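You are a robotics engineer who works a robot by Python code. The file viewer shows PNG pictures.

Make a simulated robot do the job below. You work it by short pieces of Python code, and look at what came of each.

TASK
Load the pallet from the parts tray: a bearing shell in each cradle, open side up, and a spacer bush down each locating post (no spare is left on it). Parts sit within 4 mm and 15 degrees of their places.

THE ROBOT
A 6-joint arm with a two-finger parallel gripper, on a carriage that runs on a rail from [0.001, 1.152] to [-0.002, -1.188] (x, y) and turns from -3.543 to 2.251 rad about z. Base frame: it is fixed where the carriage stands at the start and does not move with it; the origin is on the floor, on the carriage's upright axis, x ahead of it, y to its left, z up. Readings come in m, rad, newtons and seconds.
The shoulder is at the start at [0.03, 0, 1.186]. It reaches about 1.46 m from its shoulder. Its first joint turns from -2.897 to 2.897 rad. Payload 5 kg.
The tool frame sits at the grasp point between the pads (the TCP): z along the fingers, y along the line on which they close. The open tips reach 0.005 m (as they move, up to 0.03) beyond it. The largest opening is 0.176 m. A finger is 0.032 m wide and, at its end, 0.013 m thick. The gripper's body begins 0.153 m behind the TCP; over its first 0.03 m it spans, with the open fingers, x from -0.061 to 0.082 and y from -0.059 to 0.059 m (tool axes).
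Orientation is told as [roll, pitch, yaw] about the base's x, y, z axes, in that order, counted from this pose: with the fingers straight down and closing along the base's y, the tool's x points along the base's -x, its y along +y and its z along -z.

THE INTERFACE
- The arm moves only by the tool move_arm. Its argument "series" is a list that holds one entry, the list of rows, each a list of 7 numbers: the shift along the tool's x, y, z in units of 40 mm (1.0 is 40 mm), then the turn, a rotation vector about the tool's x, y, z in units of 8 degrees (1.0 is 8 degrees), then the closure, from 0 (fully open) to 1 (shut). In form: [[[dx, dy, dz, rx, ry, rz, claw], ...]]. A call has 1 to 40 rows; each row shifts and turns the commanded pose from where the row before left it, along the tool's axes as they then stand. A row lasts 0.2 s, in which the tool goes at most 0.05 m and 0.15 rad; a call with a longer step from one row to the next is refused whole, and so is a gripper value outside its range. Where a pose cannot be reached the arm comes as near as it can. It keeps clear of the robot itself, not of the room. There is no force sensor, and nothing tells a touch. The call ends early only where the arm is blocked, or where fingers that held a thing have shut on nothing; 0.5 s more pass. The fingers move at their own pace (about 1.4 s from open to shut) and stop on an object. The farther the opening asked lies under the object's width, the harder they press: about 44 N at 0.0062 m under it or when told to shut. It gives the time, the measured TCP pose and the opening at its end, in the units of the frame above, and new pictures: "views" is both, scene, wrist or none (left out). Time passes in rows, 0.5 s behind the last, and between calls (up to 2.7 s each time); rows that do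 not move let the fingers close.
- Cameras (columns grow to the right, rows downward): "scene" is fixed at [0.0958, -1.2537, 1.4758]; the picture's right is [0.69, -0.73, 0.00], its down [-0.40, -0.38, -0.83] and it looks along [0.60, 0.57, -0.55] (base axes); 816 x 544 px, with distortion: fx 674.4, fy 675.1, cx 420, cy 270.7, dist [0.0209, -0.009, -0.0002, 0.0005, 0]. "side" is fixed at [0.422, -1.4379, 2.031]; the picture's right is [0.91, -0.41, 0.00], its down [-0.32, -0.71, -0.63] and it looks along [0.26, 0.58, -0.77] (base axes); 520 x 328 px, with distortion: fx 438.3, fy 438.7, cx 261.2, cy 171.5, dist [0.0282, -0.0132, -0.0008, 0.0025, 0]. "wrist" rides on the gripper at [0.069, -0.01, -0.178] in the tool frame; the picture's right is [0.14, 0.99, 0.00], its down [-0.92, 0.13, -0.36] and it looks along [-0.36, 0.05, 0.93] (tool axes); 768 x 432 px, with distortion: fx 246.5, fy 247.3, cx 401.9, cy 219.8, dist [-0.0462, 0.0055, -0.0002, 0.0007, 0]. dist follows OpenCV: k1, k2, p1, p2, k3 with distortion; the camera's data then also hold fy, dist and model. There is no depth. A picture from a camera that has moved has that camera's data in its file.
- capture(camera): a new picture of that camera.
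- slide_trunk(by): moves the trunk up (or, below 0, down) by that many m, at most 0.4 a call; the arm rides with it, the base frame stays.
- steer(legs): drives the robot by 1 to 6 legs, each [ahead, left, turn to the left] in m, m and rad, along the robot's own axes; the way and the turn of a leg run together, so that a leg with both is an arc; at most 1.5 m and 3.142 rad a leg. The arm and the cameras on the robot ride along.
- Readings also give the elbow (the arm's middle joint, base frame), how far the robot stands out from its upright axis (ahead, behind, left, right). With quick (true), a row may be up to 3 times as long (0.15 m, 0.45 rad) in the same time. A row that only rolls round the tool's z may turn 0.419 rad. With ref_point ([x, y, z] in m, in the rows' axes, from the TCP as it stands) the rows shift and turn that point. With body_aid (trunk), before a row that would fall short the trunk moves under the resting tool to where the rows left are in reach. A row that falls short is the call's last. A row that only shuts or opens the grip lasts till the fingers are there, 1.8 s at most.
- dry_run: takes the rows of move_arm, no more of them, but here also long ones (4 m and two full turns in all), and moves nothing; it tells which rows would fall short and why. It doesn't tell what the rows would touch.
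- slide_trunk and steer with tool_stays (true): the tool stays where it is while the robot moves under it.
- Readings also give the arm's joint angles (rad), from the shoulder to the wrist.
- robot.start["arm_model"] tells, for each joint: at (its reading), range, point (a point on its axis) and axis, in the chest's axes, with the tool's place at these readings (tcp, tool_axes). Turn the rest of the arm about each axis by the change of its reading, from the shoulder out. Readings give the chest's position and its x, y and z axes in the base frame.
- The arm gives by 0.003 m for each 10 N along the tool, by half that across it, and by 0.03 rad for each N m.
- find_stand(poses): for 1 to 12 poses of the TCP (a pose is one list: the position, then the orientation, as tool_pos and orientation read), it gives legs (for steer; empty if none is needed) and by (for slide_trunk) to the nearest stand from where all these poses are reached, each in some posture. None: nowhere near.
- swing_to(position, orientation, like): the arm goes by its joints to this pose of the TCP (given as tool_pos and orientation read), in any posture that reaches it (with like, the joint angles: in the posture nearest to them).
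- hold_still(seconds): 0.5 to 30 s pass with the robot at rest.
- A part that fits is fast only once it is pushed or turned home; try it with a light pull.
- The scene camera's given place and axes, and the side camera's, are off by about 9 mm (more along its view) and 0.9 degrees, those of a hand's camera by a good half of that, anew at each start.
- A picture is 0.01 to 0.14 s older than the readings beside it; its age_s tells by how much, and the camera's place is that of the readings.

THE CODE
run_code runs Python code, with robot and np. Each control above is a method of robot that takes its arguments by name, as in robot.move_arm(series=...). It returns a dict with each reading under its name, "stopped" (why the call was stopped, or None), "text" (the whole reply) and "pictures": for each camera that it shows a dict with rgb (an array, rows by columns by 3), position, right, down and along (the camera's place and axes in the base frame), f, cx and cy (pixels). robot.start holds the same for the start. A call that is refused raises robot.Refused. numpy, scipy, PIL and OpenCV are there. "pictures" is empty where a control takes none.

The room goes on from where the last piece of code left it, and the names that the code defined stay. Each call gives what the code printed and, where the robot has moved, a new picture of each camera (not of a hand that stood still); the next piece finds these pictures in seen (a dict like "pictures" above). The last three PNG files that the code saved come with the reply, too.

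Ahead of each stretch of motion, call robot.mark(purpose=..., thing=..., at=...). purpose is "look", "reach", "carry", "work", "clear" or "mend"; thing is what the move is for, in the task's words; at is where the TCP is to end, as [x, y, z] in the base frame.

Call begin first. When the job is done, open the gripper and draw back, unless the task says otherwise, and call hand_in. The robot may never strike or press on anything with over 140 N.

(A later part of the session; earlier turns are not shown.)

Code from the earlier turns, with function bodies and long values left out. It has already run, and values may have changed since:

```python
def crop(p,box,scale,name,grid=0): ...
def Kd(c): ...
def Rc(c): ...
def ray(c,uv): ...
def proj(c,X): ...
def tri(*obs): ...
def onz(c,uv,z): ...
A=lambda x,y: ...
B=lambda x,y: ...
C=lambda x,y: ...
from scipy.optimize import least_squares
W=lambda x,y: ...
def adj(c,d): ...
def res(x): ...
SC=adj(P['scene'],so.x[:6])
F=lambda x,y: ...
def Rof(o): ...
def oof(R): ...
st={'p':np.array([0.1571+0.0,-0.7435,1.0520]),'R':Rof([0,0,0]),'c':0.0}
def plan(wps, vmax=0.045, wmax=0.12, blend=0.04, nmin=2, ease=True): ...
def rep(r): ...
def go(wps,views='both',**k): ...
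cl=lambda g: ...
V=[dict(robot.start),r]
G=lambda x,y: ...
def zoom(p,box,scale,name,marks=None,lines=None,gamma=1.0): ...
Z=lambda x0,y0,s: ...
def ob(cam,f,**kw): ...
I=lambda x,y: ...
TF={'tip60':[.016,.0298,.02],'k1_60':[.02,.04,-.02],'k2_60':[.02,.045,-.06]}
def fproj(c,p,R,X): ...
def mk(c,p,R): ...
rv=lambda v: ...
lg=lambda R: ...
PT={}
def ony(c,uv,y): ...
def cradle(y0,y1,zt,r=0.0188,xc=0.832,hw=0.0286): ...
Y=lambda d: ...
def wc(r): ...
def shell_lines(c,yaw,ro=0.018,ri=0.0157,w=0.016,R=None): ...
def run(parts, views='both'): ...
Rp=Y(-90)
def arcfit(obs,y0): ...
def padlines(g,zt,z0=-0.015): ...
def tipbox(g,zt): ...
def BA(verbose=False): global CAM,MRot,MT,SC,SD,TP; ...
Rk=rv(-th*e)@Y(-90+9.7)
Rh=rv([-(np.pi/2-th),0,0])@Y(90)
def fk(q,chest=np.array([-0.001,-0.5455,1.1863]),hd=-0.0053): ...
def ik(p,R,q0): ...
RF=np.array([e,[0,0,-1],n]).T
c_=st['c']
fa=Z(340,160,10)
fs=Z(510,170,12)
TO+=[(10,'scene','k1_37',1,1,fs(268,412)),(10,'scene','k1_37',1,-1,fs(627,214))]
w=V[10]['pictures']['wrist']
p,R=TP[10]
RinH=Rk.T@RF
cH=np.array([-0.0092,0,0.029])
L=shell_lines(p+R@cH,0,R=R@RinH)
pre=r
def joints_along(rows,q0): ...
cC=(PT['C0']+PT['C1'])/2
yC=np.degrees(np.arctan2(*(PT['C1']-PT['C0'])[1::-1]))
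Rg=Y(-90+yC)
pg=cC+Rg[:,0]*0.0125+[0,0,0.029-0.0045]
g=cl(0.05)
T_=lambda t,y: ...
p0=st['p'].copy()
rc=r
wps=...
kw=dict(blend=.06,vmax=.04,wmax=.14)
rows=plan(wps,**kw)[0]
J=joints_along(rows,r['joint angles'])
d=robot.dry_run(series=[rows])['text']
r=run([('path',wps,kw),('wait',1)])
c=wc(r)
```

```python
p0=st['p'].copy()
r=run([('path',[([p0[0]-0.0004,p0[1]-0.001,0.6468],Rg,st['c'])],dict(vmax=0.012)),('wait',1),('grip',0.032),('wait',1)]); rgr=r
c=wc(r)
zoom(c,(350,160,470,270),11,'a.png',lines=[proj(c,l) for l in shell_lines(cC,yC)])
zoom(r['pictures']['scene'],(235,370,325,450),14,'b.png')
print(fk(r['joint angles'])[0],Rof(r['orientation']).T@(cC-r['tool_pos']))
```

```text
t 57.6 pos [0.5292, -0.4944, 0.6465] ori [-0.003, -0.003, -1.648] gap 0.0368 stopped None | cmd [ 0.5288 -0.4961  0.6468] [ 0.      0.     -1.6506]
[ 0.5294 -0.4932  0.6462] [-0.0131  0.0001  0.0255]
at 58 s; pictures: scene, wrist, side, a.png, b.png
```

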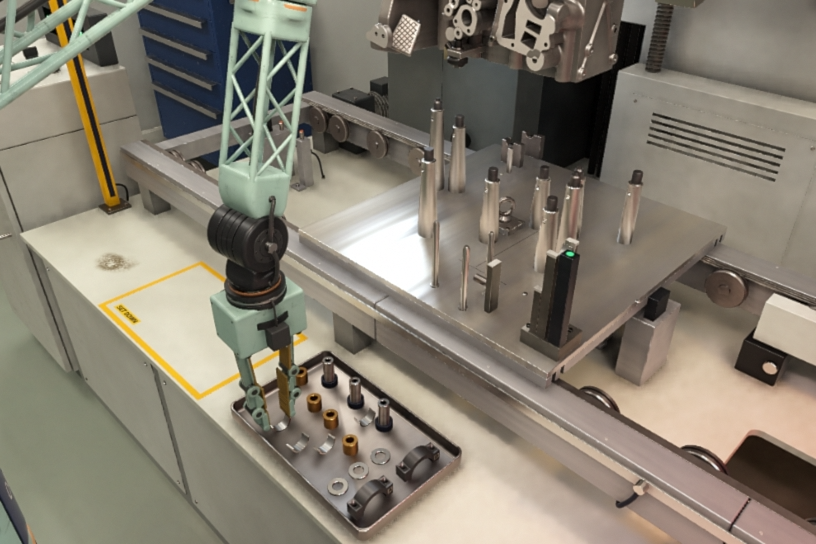

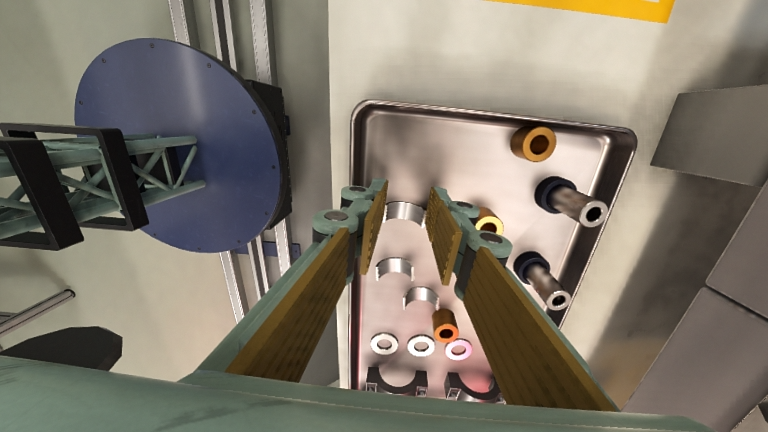

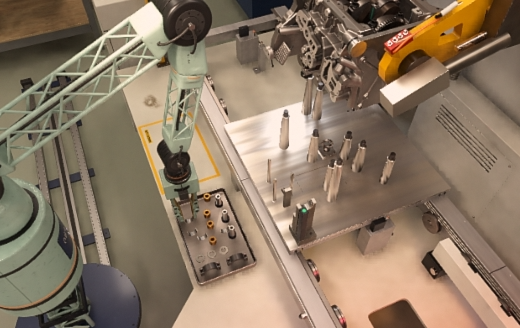

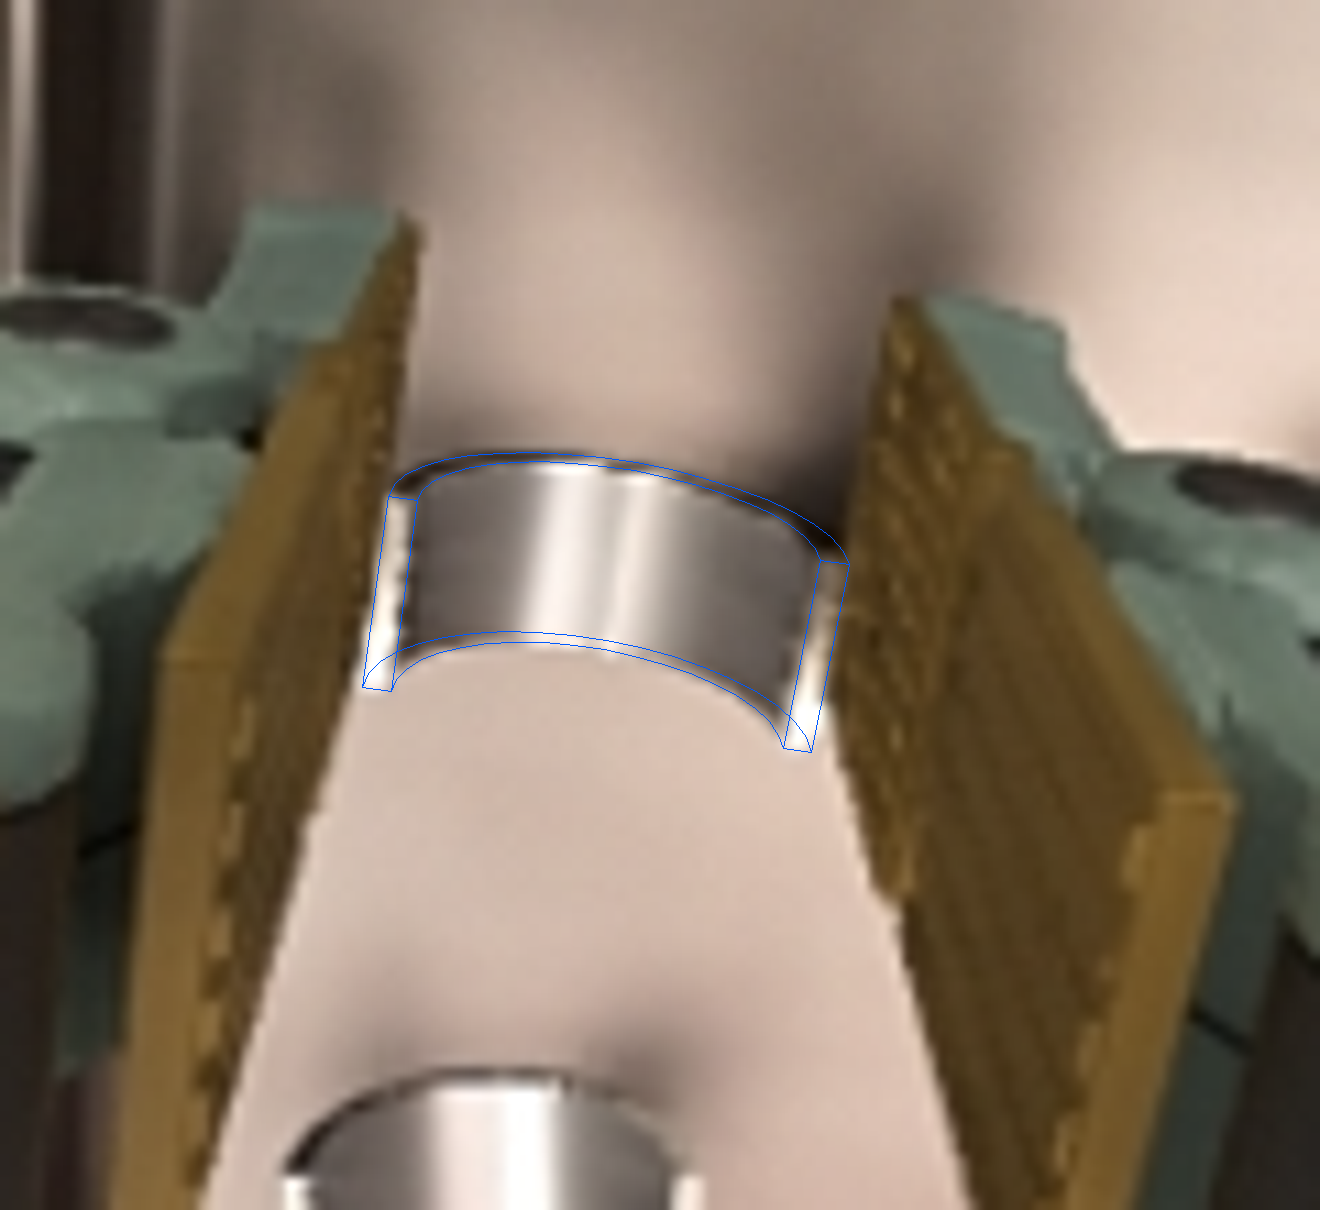

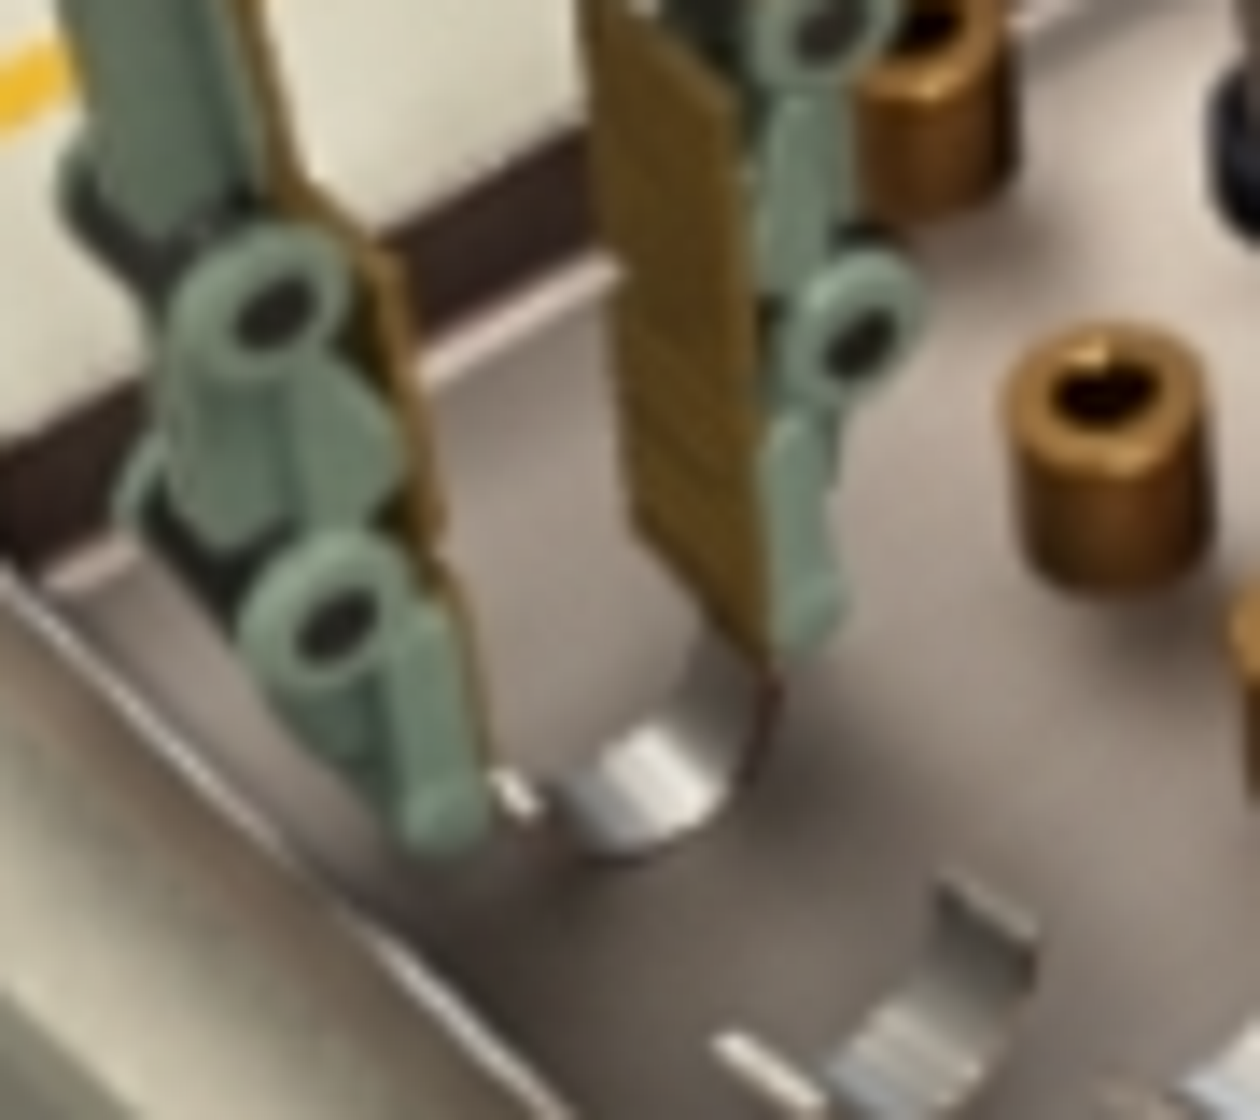

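```python
c_=st['c']; p0=st['p'].copy()
wps=[(p0+[0.003,-0.008,0.105],Rg,c_),([0.69,-0.74,0.975],Rp,c_),([0.8325,-0.775,0.985],Rp,c_),([0.8325,-0.789,0.958],Rp,c_)]
robot.mark(purpose='carry',thing='bearing shell to the low cradle',at=[0.832,-0.794,0.938])
r=run([('path',wps,dict(blend=.07,vmax=.04)),('wait',2)]); V.append(r); print(len(V)-1)
c=wc(r)
zoom(c,(340,160,470,320),9,'a.png',marks=[proj(c,PT[k]) for k in('green','bolt3','hc','hd','he','hf','hh')])
zoom(r['pictures']['scene'],(505,225,605,335),11,'b.png')
zoom(c,(370,20,500,145),11,'c.png',marks=[proj(c,PT[k]) for k in('post2top','post3top','blk','dimple')])
print(r['chest axes'],fk(r['joint angles'])[0])
```

```text
t 61.7 pos [0.8328, -0.7876, 0.9586] ori [0.004, -0.001, -1.569] gap 0.0368 stopped None | cmd [ 0.8325 -0.789   0.958 ] [ 0.      0.     -1.5708]
13
[[1.0, -0.0052, 0.0], [0.0052, 1.0, 0.0], [0.0, 0.0, 1.0]] [ 0.833  -0.7862  0.9583]
at 62 s; pictures: scene, wrist, side, a.png, b.png, c.png
```

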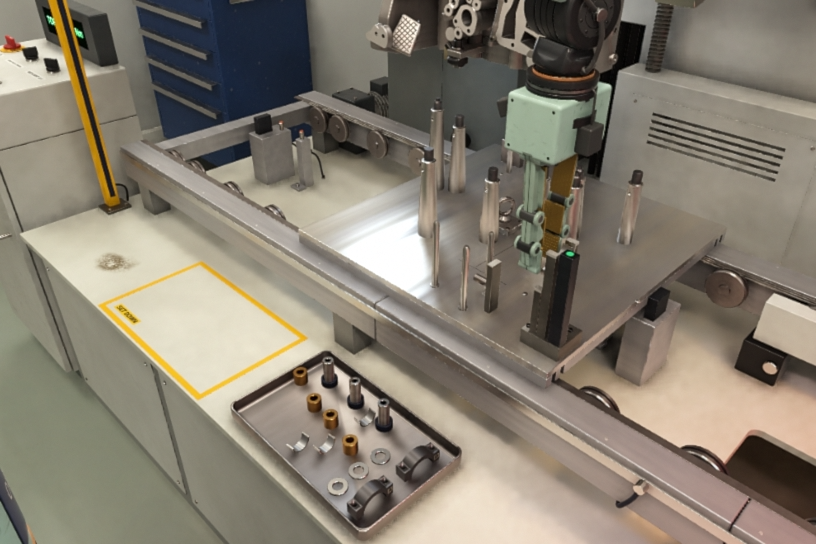

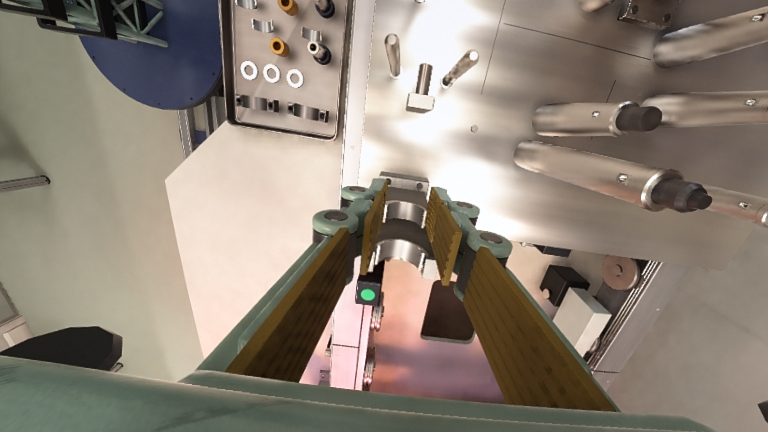

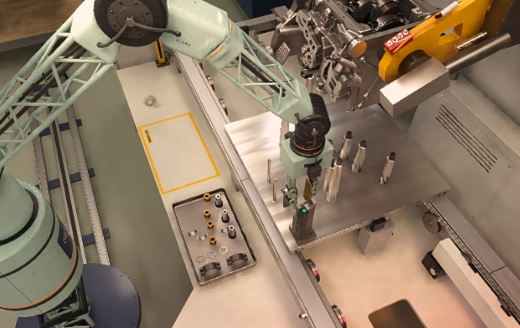

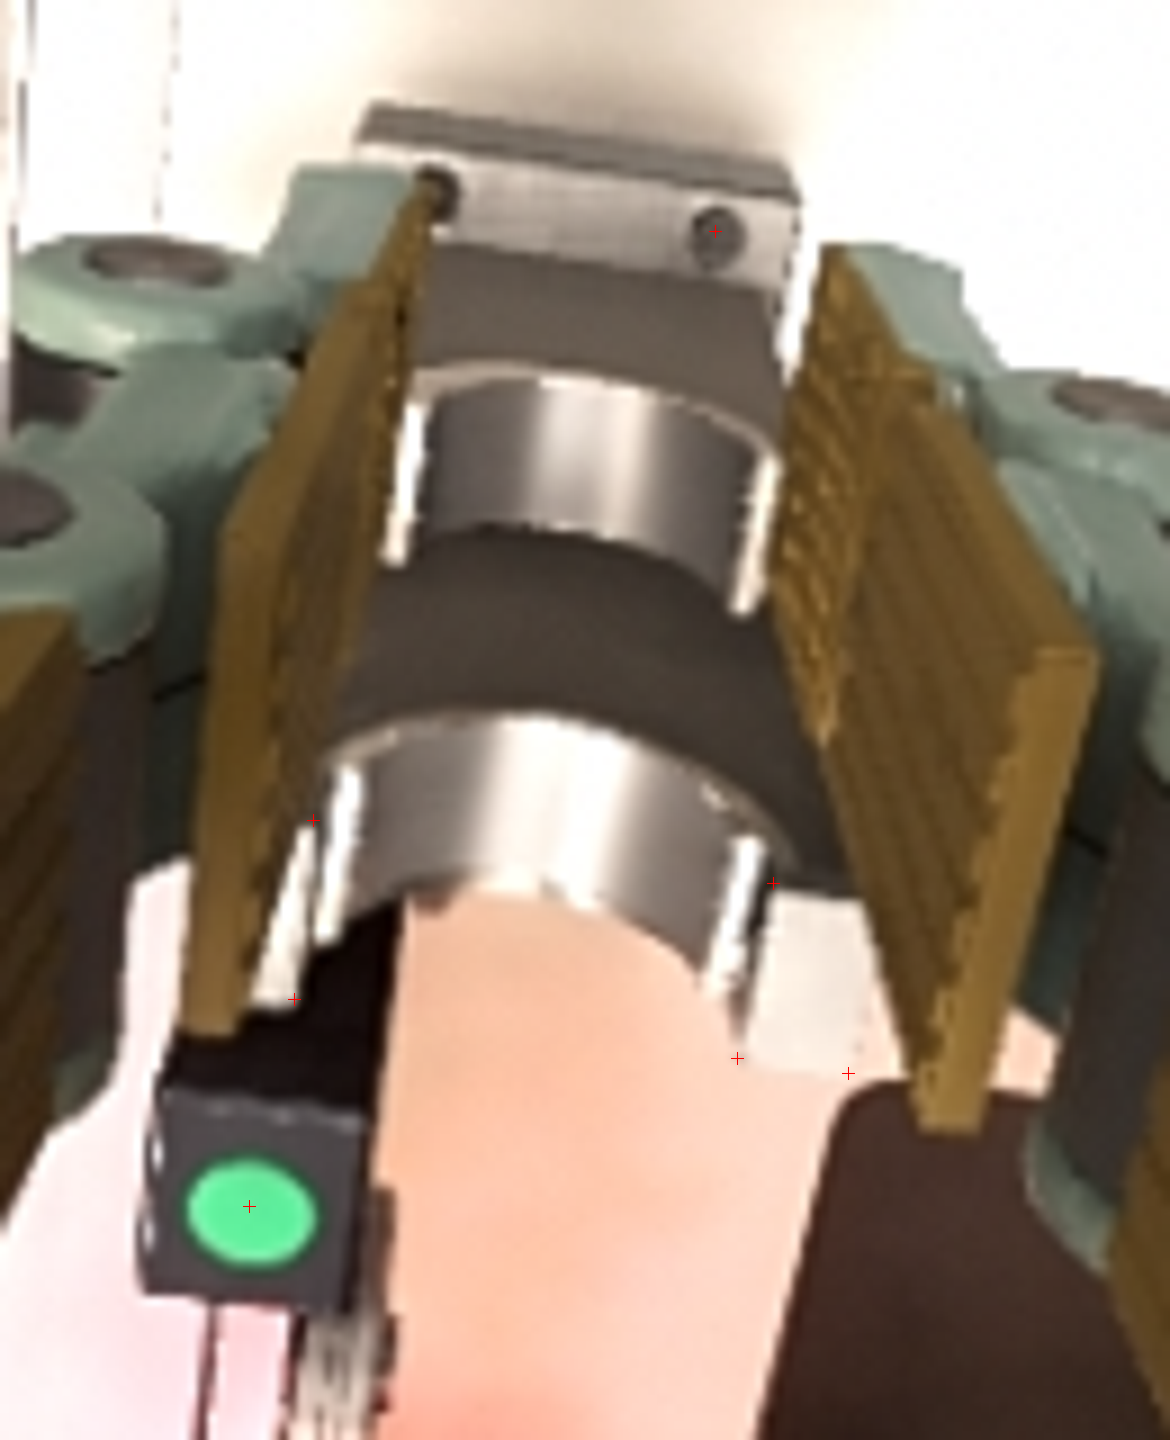

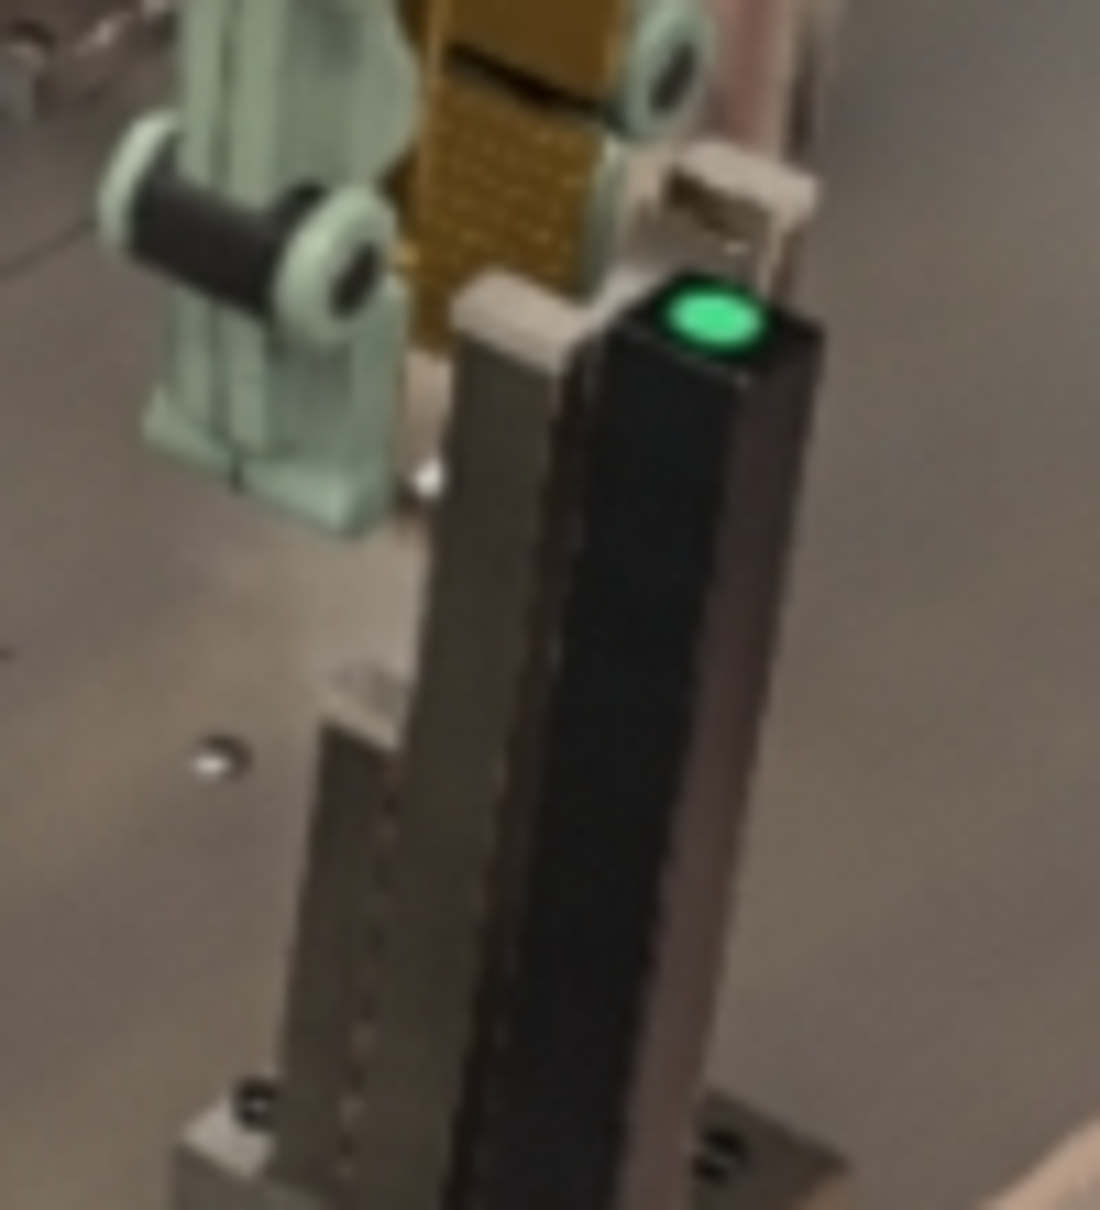

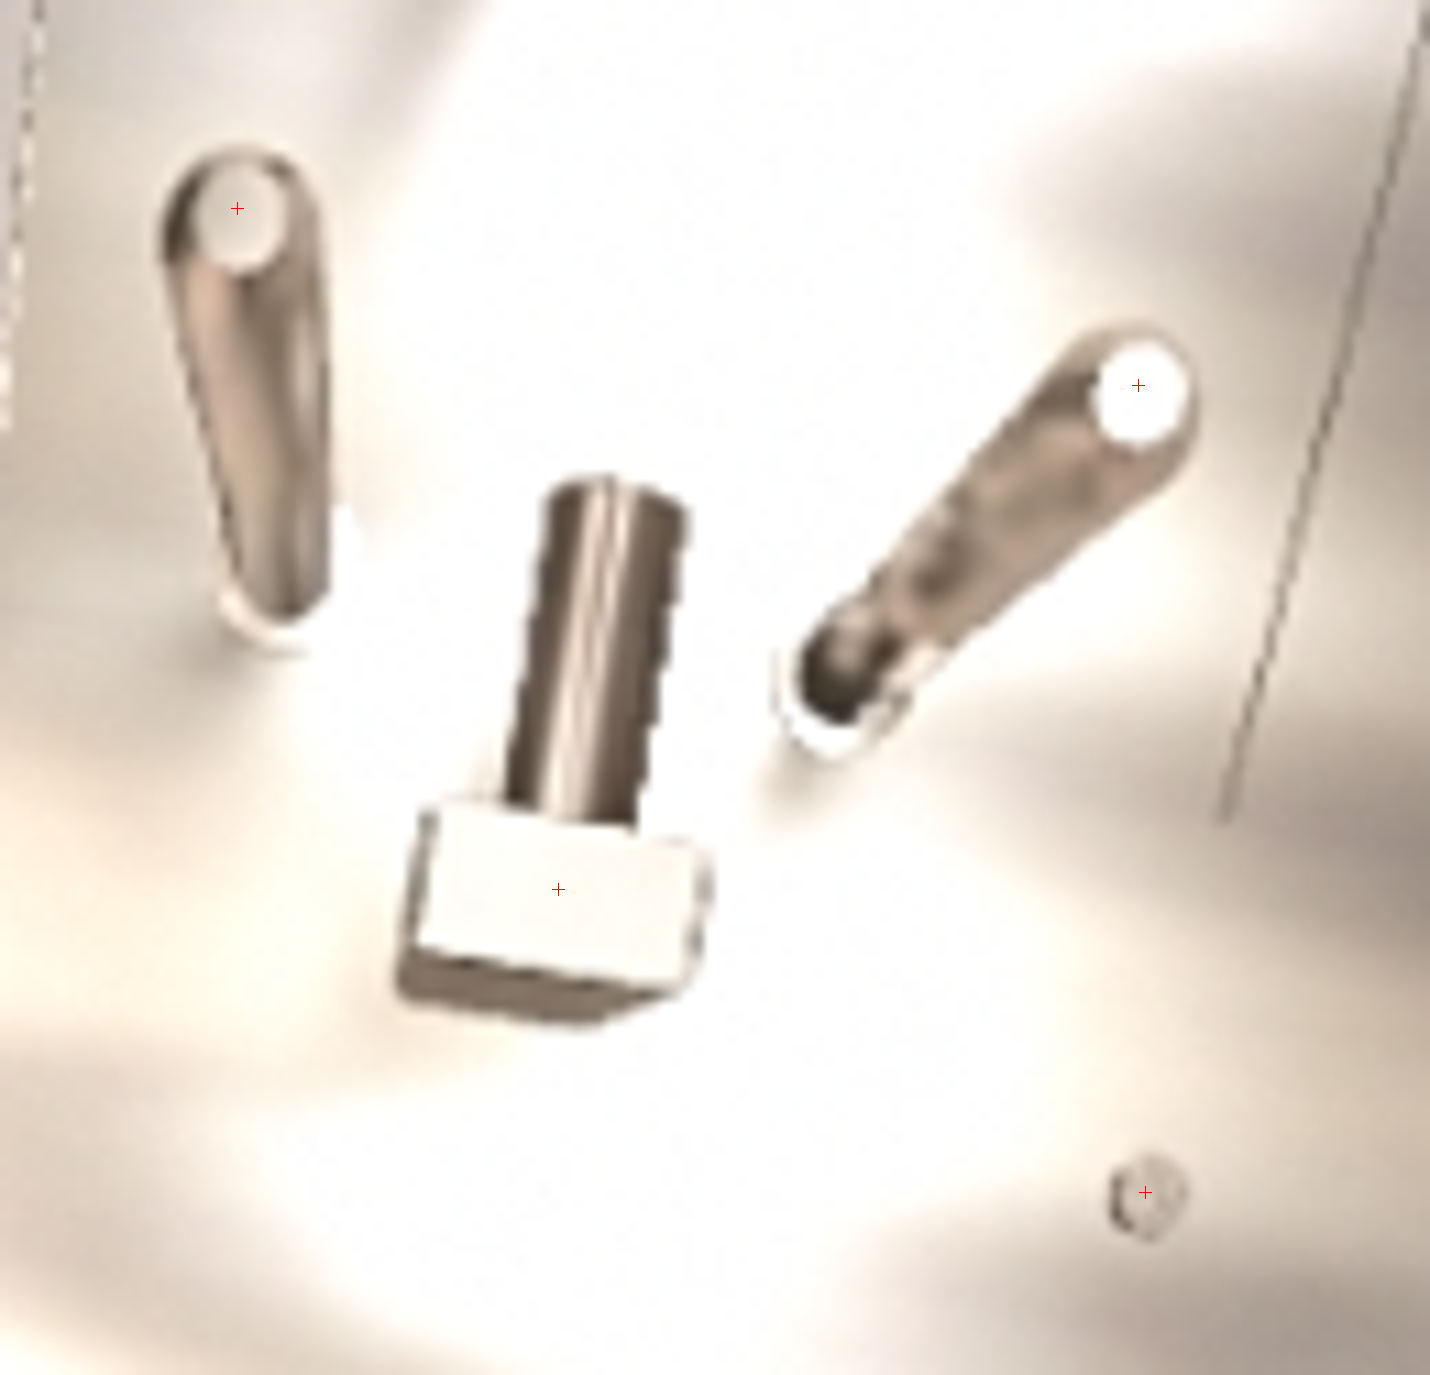

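```python
def pnp(r,obs,sobs=()):
    p0=np.array(r['tool_pos']);R0_=Rof(r['orientation']);w=r['pictures']['wrist']
    X=np.array([PT[k] for k in obs]);U=np.array(list(obs.values()))
    def rs(x):
        p=p0+x[:3];R=rv(x[3:])@R0_
        return np.r_[(fproj(w,p+R@MT,R@MRot,X)-U).ravel()/.3,np.ravel([(proj(SC,p+R@t)-u)/.35 for t,u in sobs]),x[:3]/.0008,x[3:]/.0015]
    s=least_squares(rs,np.zeros(6),x_scale=.001);p=p0+s.x[:3];R=rv(s.x[3:])@R0_
    print('pnp',p,oof(R),'max px',np.abs(s.fun[:-6]).max()*.3); return p,R,mk(w,p+R@MT,R@MRot)
def O(f,**k): return {n:np.array(f(*v)) for n,v in k.items()}
fa=Z(340,160,9);fc=Z(370,20,11);fs=Z(505,225,11)
p13,R13,c13=pnp(V[13],{**O(fa,green=(252,1212),bolt3=(715,237),hc=(316,826),hd=(295,1007),hf=(772,888)),**O(fc,post2top=(240,217),post3top=(1139,391),blk=(562,895),dimple=(1147,1197))},[(TF['k1_37']*[-1,-1,1],fs(355,279)),(TF['k1_37']*[-1,1,1],fs(672,74))])
fr=Z(350,200,12)
pr,Rr,cr=pnp(rc,O(fr,green=(830,110),hd=(808,287),hc=(808,415),hb=(917,428),he=(362,214),hf=(347,342),hg=(243,327),ld=(682,932),le=(287,880)))
f11=Z(360,180,12)
p11,R11,c11=pnp(V[11],O(f11,green=(806,247),hd=(775,435),hc=(785,577),he=(290,364),hf=(264,508),hg=(140,492)))
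for n,(a,b,c_3) in dict(xp_near=(fa(752,835),fr(357,410),f11(294,575)),xp_far=(fa(718,1002),fr(376,302),f11(314,445)),xm_near=(fa(349,768),fr(772,455),f11(755,640))).items():
    print(n,tri((c13,a),(cr,b),(c11,c_3)))
for z in(0.966,0.967,0.968,0.969): print(z,np.mean([onz(c13,fa(*u),z) for u in[(752,835),(718,1002),(349,768),(326,945)]],0))
cT=mk(c13,MT,MRot)
X=np.array([onz(cT,fa(*u),0.0253) for u in[(417,403),(394,567),(772,457),(743,616)]]);print(X,X.mean(0),'world',p13+R13@X.mean(0))
cH=np.array([.8319,-.8212,.9672])
zoom(cr,(365,210,435,260),18,'a.png',lines=[proj(cr,l) for l in shell_lines(cH,0)])
zoom(c13,(365,228,440,285),17,'b.png',lines=[proj(c13,l) for l in shell_lines(cH,0)])
```

```text
pnp [ 0.8326 -0.7872  0.9584] [ 0.0039 -0.0008 -1.5689] max px 0.30684058594079033
pnp [ 0.8288 -0.7808  1.0214] [-0.0068  1.2936  1.5673] max px 1.093672231130654
pnp [ 0.832  -0.7985  0.9985] [-0.0106  1.2956  1.5628] max px 0.5422516095804042
xp_near (array([ 0.8485, -0.8124,  0.9695]), [array([-0.1, -0.1]), array([ 0.6, -0.1]), array([-0.7,  0.1])])
xp_far (array([ 0.8488, -0.83  ,  0.9674]), [array([-0.2, -0.3]), array([ 0.6, -0.7]), array([-0.8,  0.6])])
xm_near (array([ 0.8152, -0.8101,  0.9721]), [array([0.2, 0.1]), array([0.3, 0.5]), array([-0.2, -0.5])])
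0.966 [ 0.832  -0.8223  0.966 ]
0.967 [ 0.832  -0.8217  0.967 ]
0.968 [ 0.8319 -0.8211  0.968 ]
0.969 [ 0.8318 -0.8205  0.969 ]
[[-0.0045 -0.017   0.0253]
 [-0.0213 -0.0171  0.0253]
 [-0.0048  0.0168  0.0253]
 [-0.0212  0.017   0.0253]] [-0.0129 -0.0001  0.0253] world [ 0.8327 -0.8001  0.9332]
at 62 s; pictures: a.png, b.png
```

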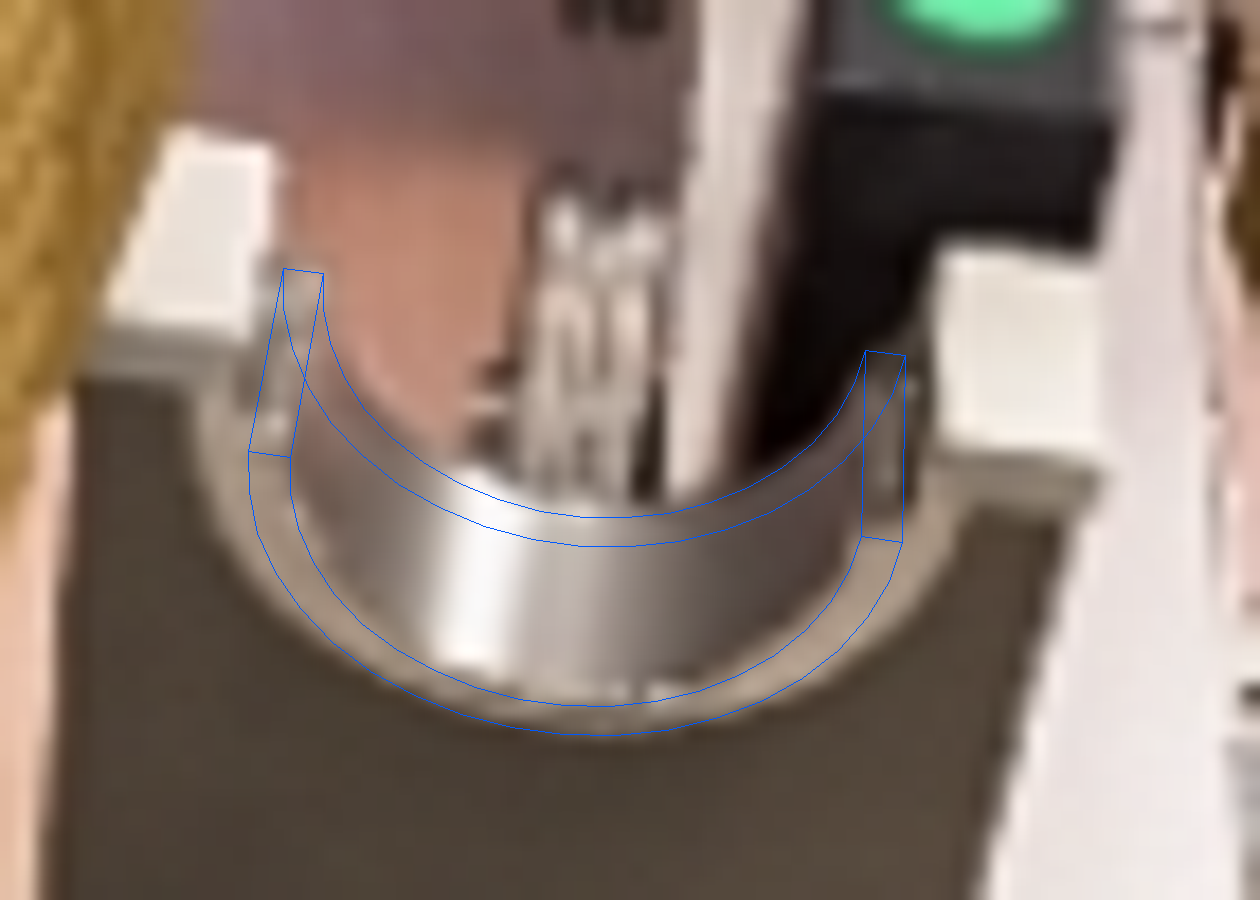

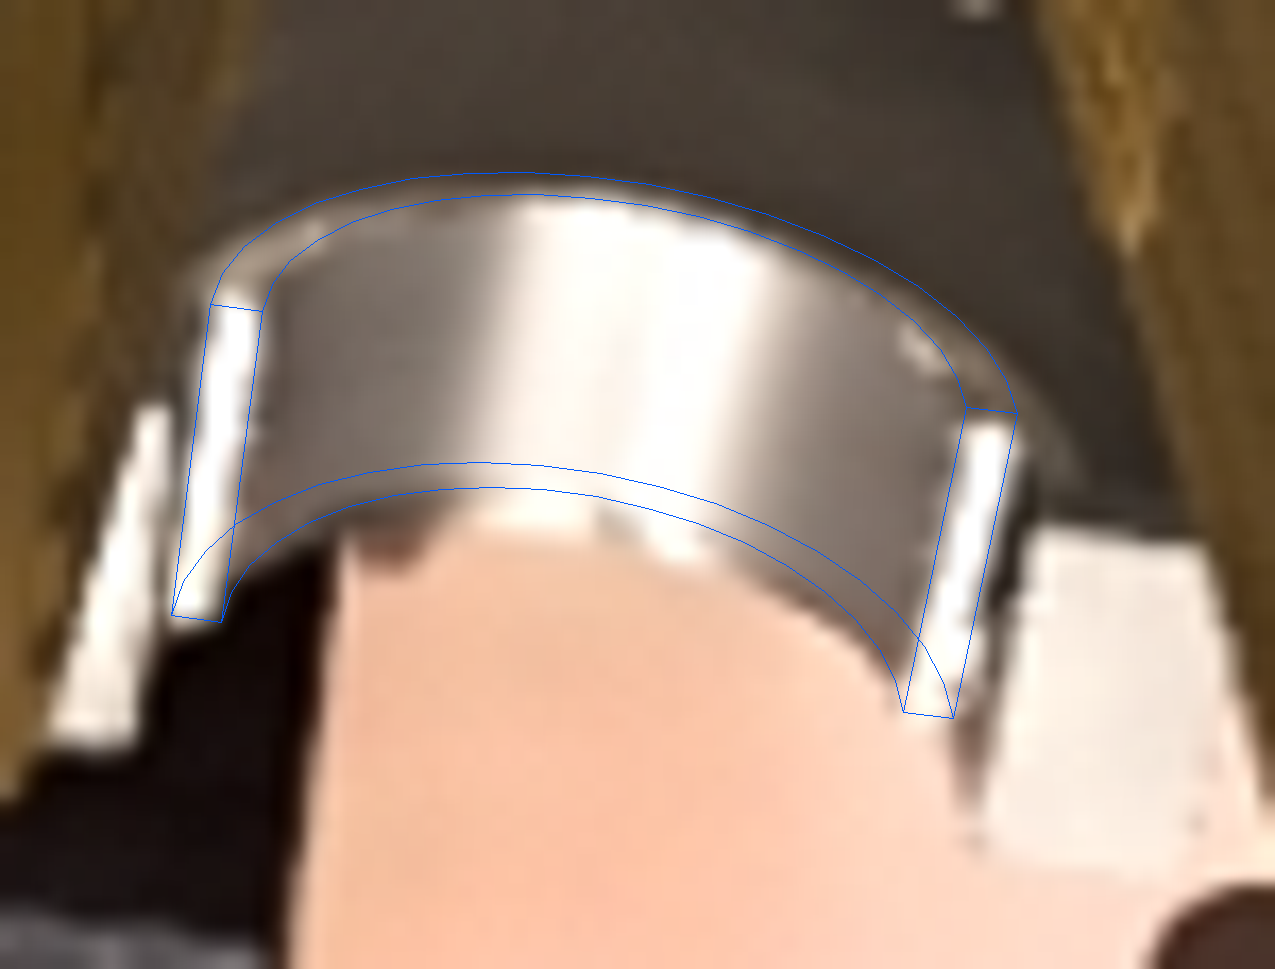

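```python
Rl=T_(5,-90)
py=-0.8155+0.0007-(Rl@[-0.0211,0,0.0435])[1]
xs=((-0.802-py)-Rl[1,2]*0.029)/Rl[1,0]
pz=0.9072+0.0014-(Rl@[xs,0,0.029])[2]
pl=np.array([0.8318,py,pz]); print(pl,pl+Rl@[-0.0129,0,0.0253])
d=st['p']-p13
r=run([('path',[(pl+d+[0,0.0012,0.012],Rl,c_),(pl+d,Rl,c_)],dict(vmax=0.007,wmax=0.05)),('wait',2)]); V.append(r)
c=wc(r)
zoom(c,(340,160,470,340),8,'a.png',marks=[proj(c,PT[k]) for k in('green','bolt3','hc','hd','he','hf','hh')])
zoom(r['pictures']['scene'],(505,235,585,325),14,'b.png')
zoom(c,(370,20,520,165),9,'c.png',marks=[proj(c,PT[k]) for k in('post2top','post3top','blk','dimple')])
print(r['chest axes'],fk(r['joint angles'])[0])
```

```text
[ 0.8318 -0.79    0.9367] [ 0.8318 -0.805   0.9126]
t 63.4 pos [0.8314, -0.7908, 0.9368] ori [0.001, -0.087, -1.57] gap 0.0368 stopped None | cmd [ 0.8317 -0.7918  0.9362] [ 0.     -0.0873 -1.5708]
[[1.0, -0.0053, 0.0], [0.0053, 1.0, 0.0], [0.0, 0.0, 1.0]] [ 0.8313 -0.7901  0.9367]
at 63 s; pictures: scene, wrist, side, a.png, b.png, c.png
```

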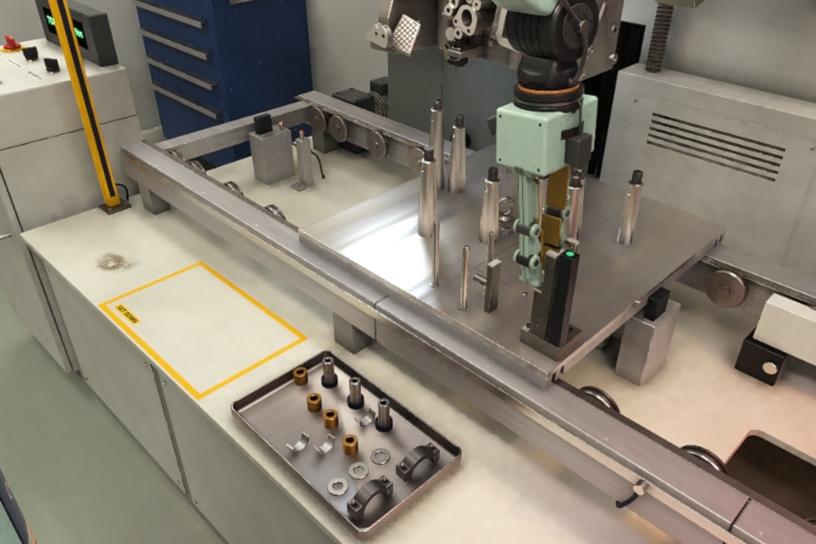

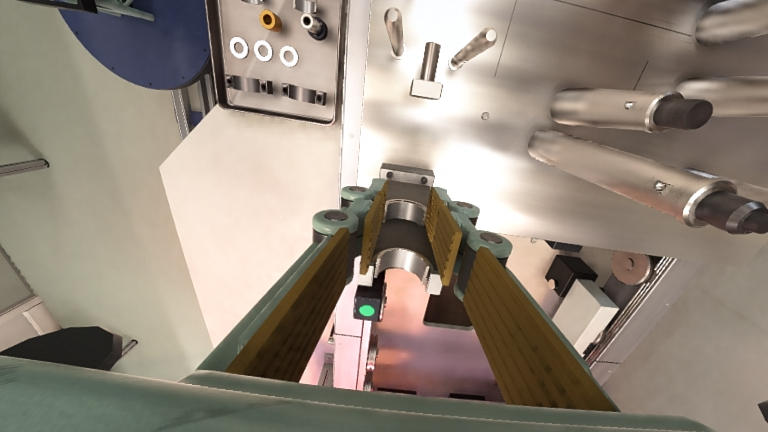

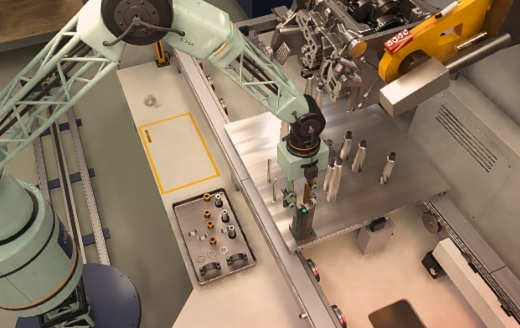

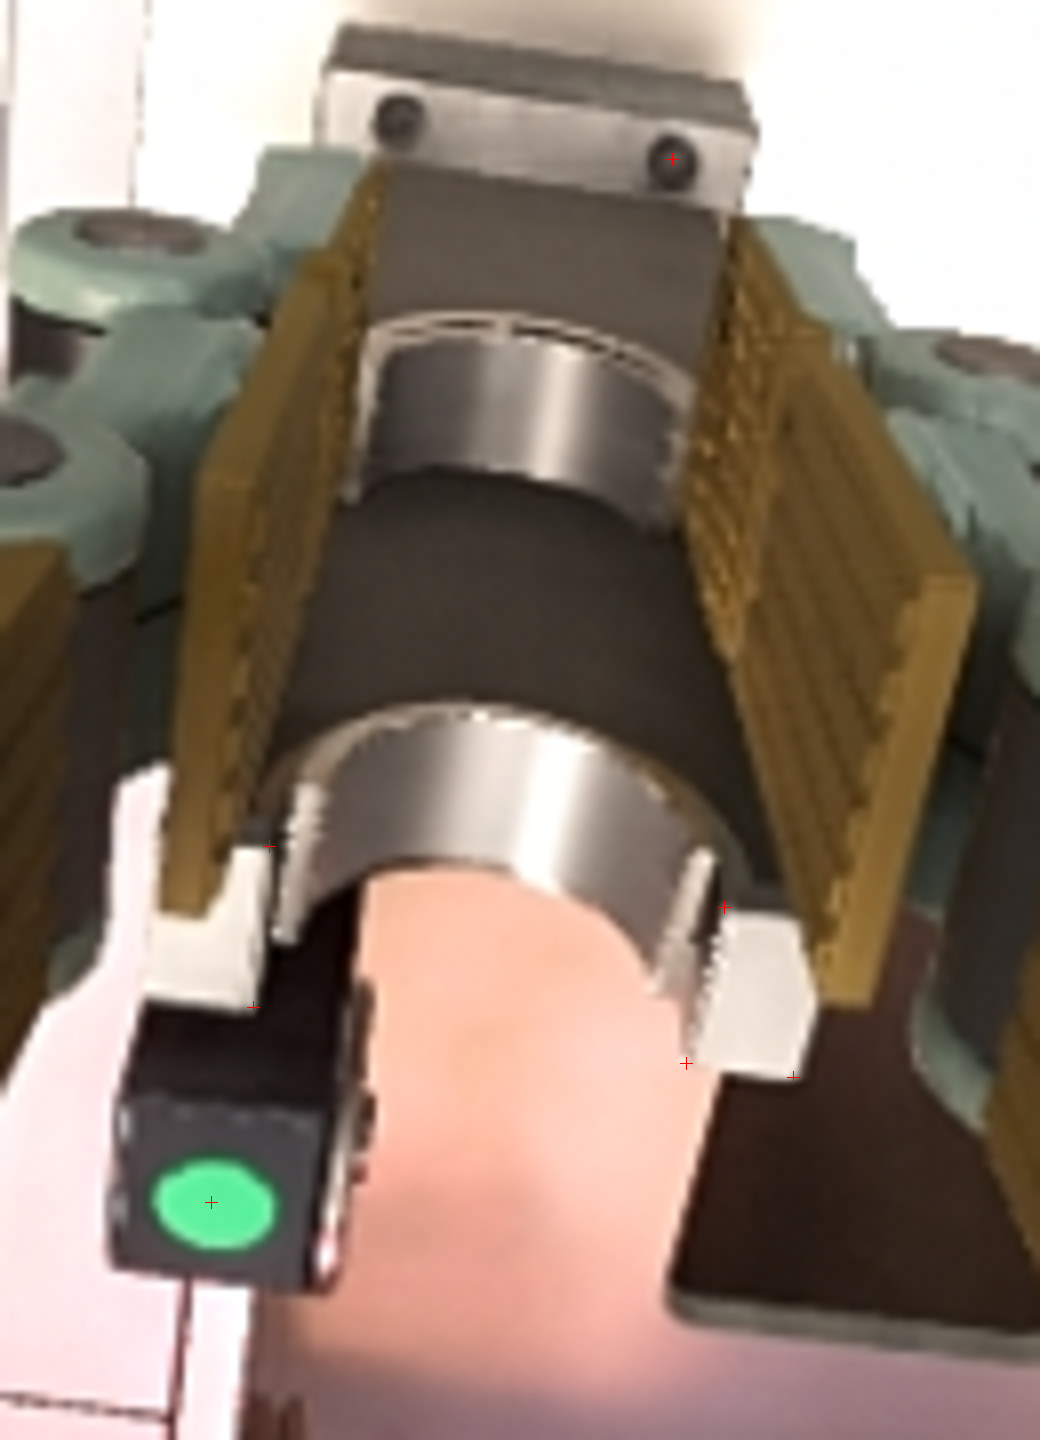

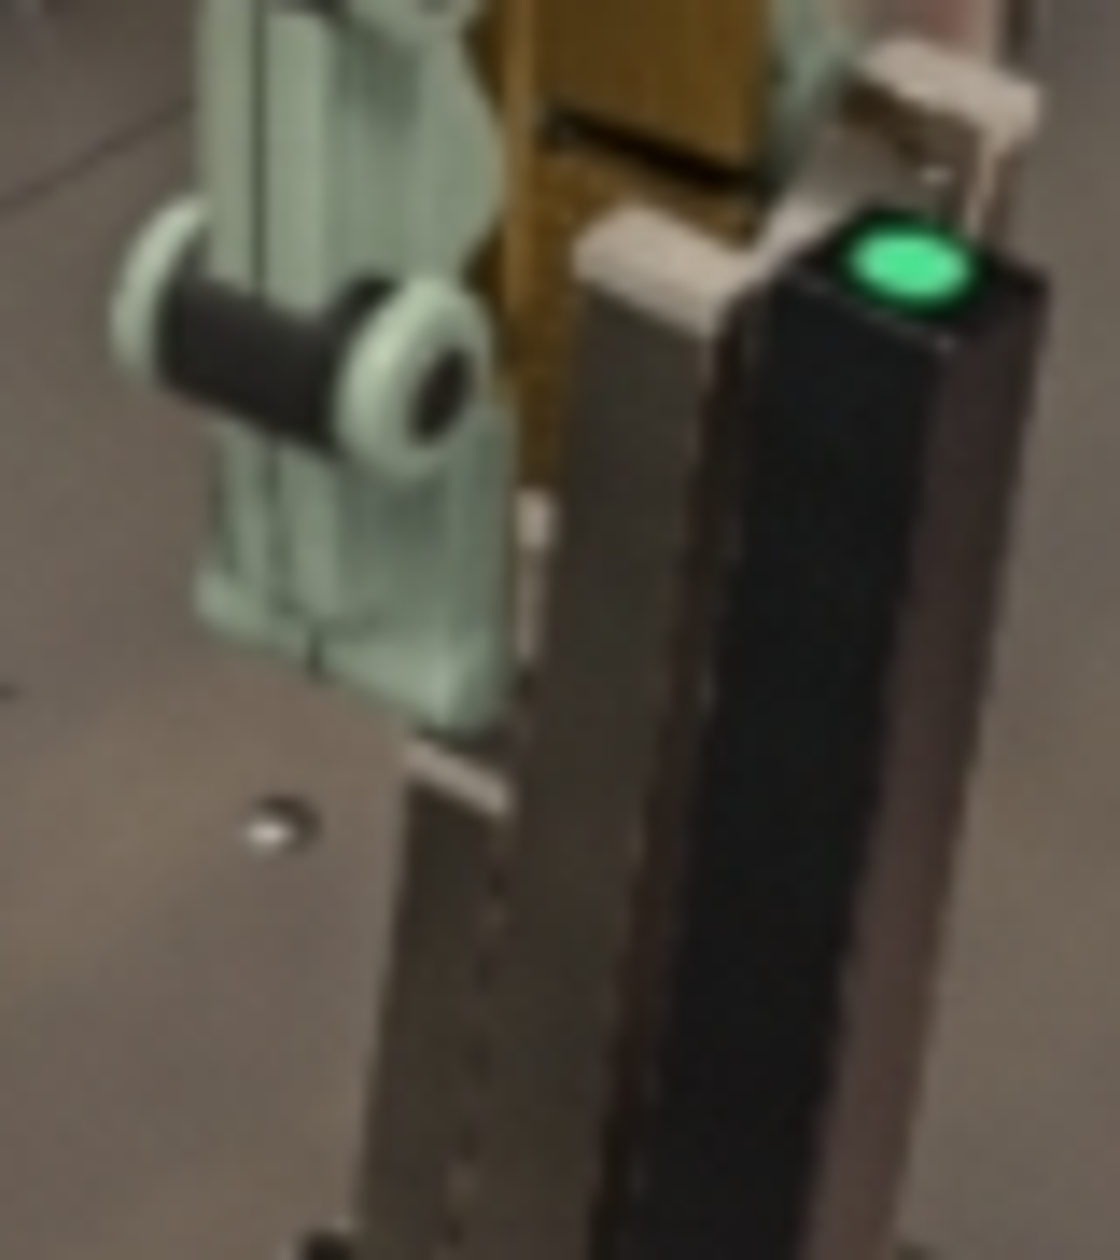

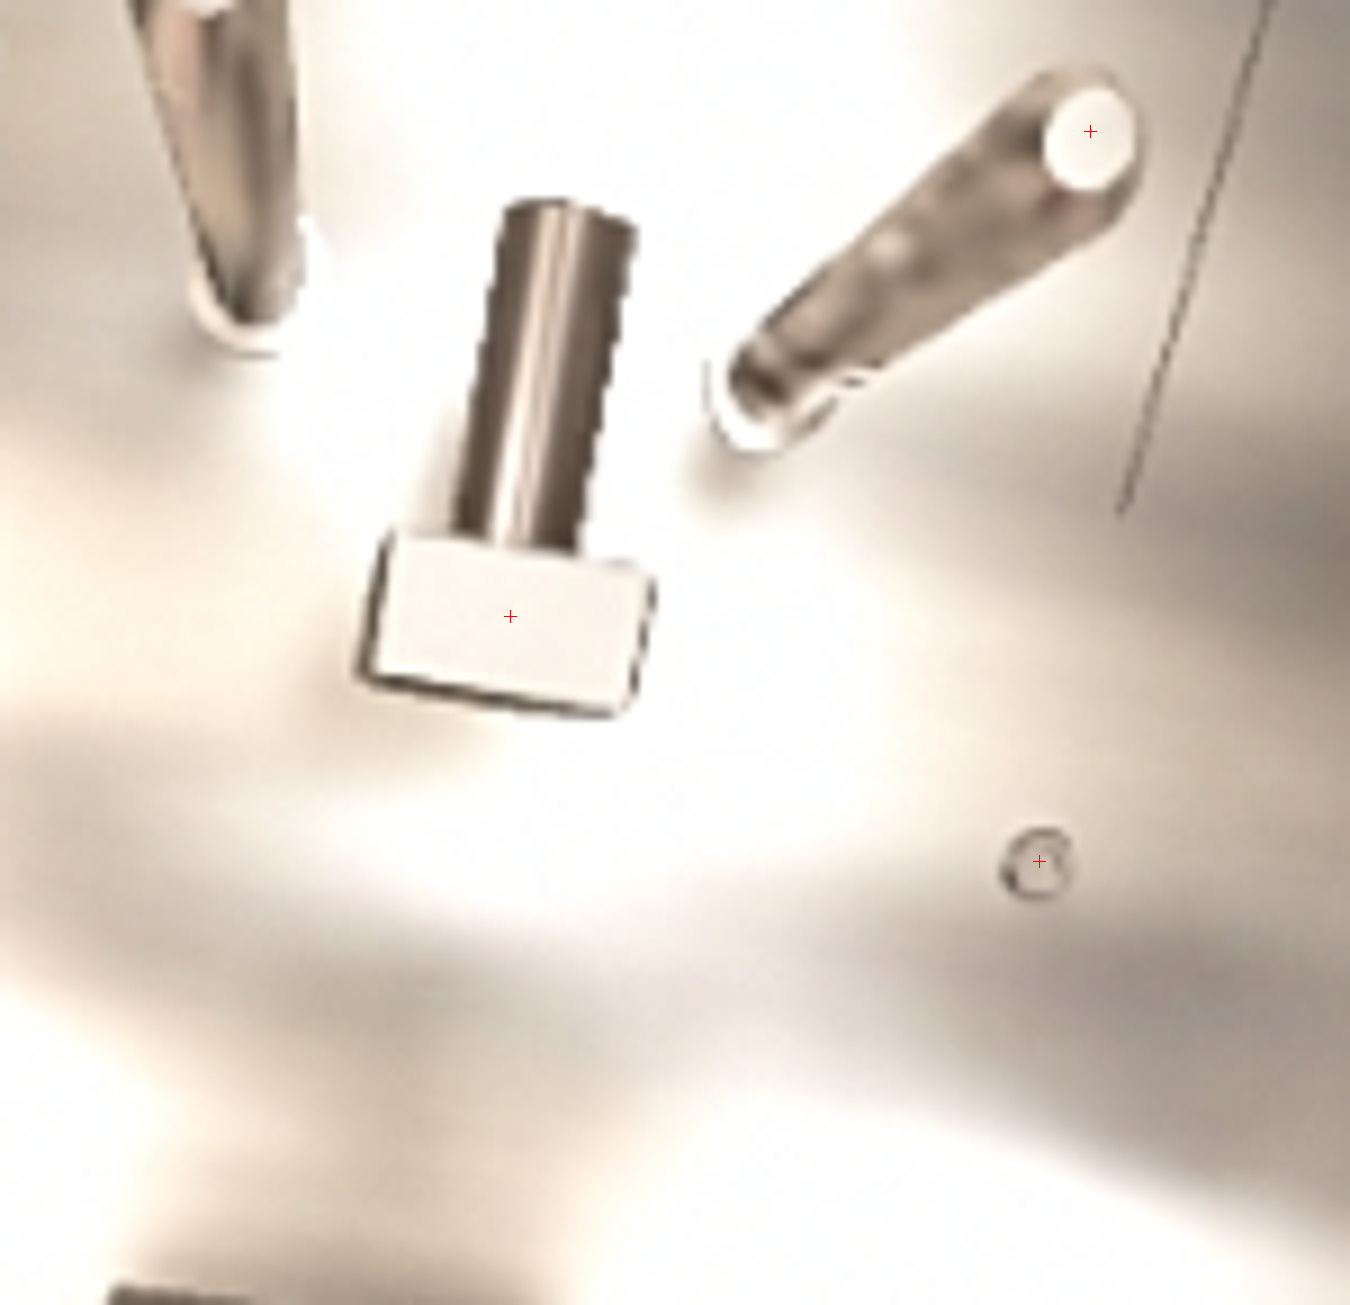

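```python
fa=Z(340,160,8);fc=Z(370,20,9);fs=Z(505,235,14)
p14,R14,c14=pnp(V[14],{**O(fa,green=(214,1204),bolt3=(672,162),bolt=(400,120),hc=(270,847),hd=(255,1010),hf=(724,908),hh=(795,1080)),**O(fc,post3top=(1089,139),blk=(512,622),dimple=(1038,864))},[(TF['k1_37']*[-1,-1,1],fs(439,397))])
print('bottom far edge',p14+R14@[-0.0211,0,0.0435])
robot.mark(purpose='clear',thing='bearing shell in the low cradle',at=[0.83,-0.772,0.985])
r=run([('grip',0.050),('wait',2)]); V.append(r)
c=mk(r['pictures']['wrist'],p14+R14@MT,R14@MRot)
zoom(c,(355,180,455,300),12,'a.png',lines=[proj(c,l) for l in shell_lines(np.array([.8319,-.8073,.9025]),0)+shell_lines(np.array([.8319,-.8235,.9688]),0)])
zoom(c,(355,180,455,300),12,'b.png')
```

```text
pnp [ 0.8313 -0.7905  0.937 ] [ 0.0011 -0.0865 -1.5701] max px 0.27086951432037104
bottom far edge [ 0.8314 -0.8153  0.8955]
t 64.4 pos [0.8314, -0.7909, 0.9369] ori [0.001, -0.087, -1.57] gap 0.0505 stopped None | cmd [ 0.8317 -0.7918  0.9362] [ 0.     -0.0873 -1.5708]
at 64 s; pictures: scene, wrist, side, a.png, b.png
```

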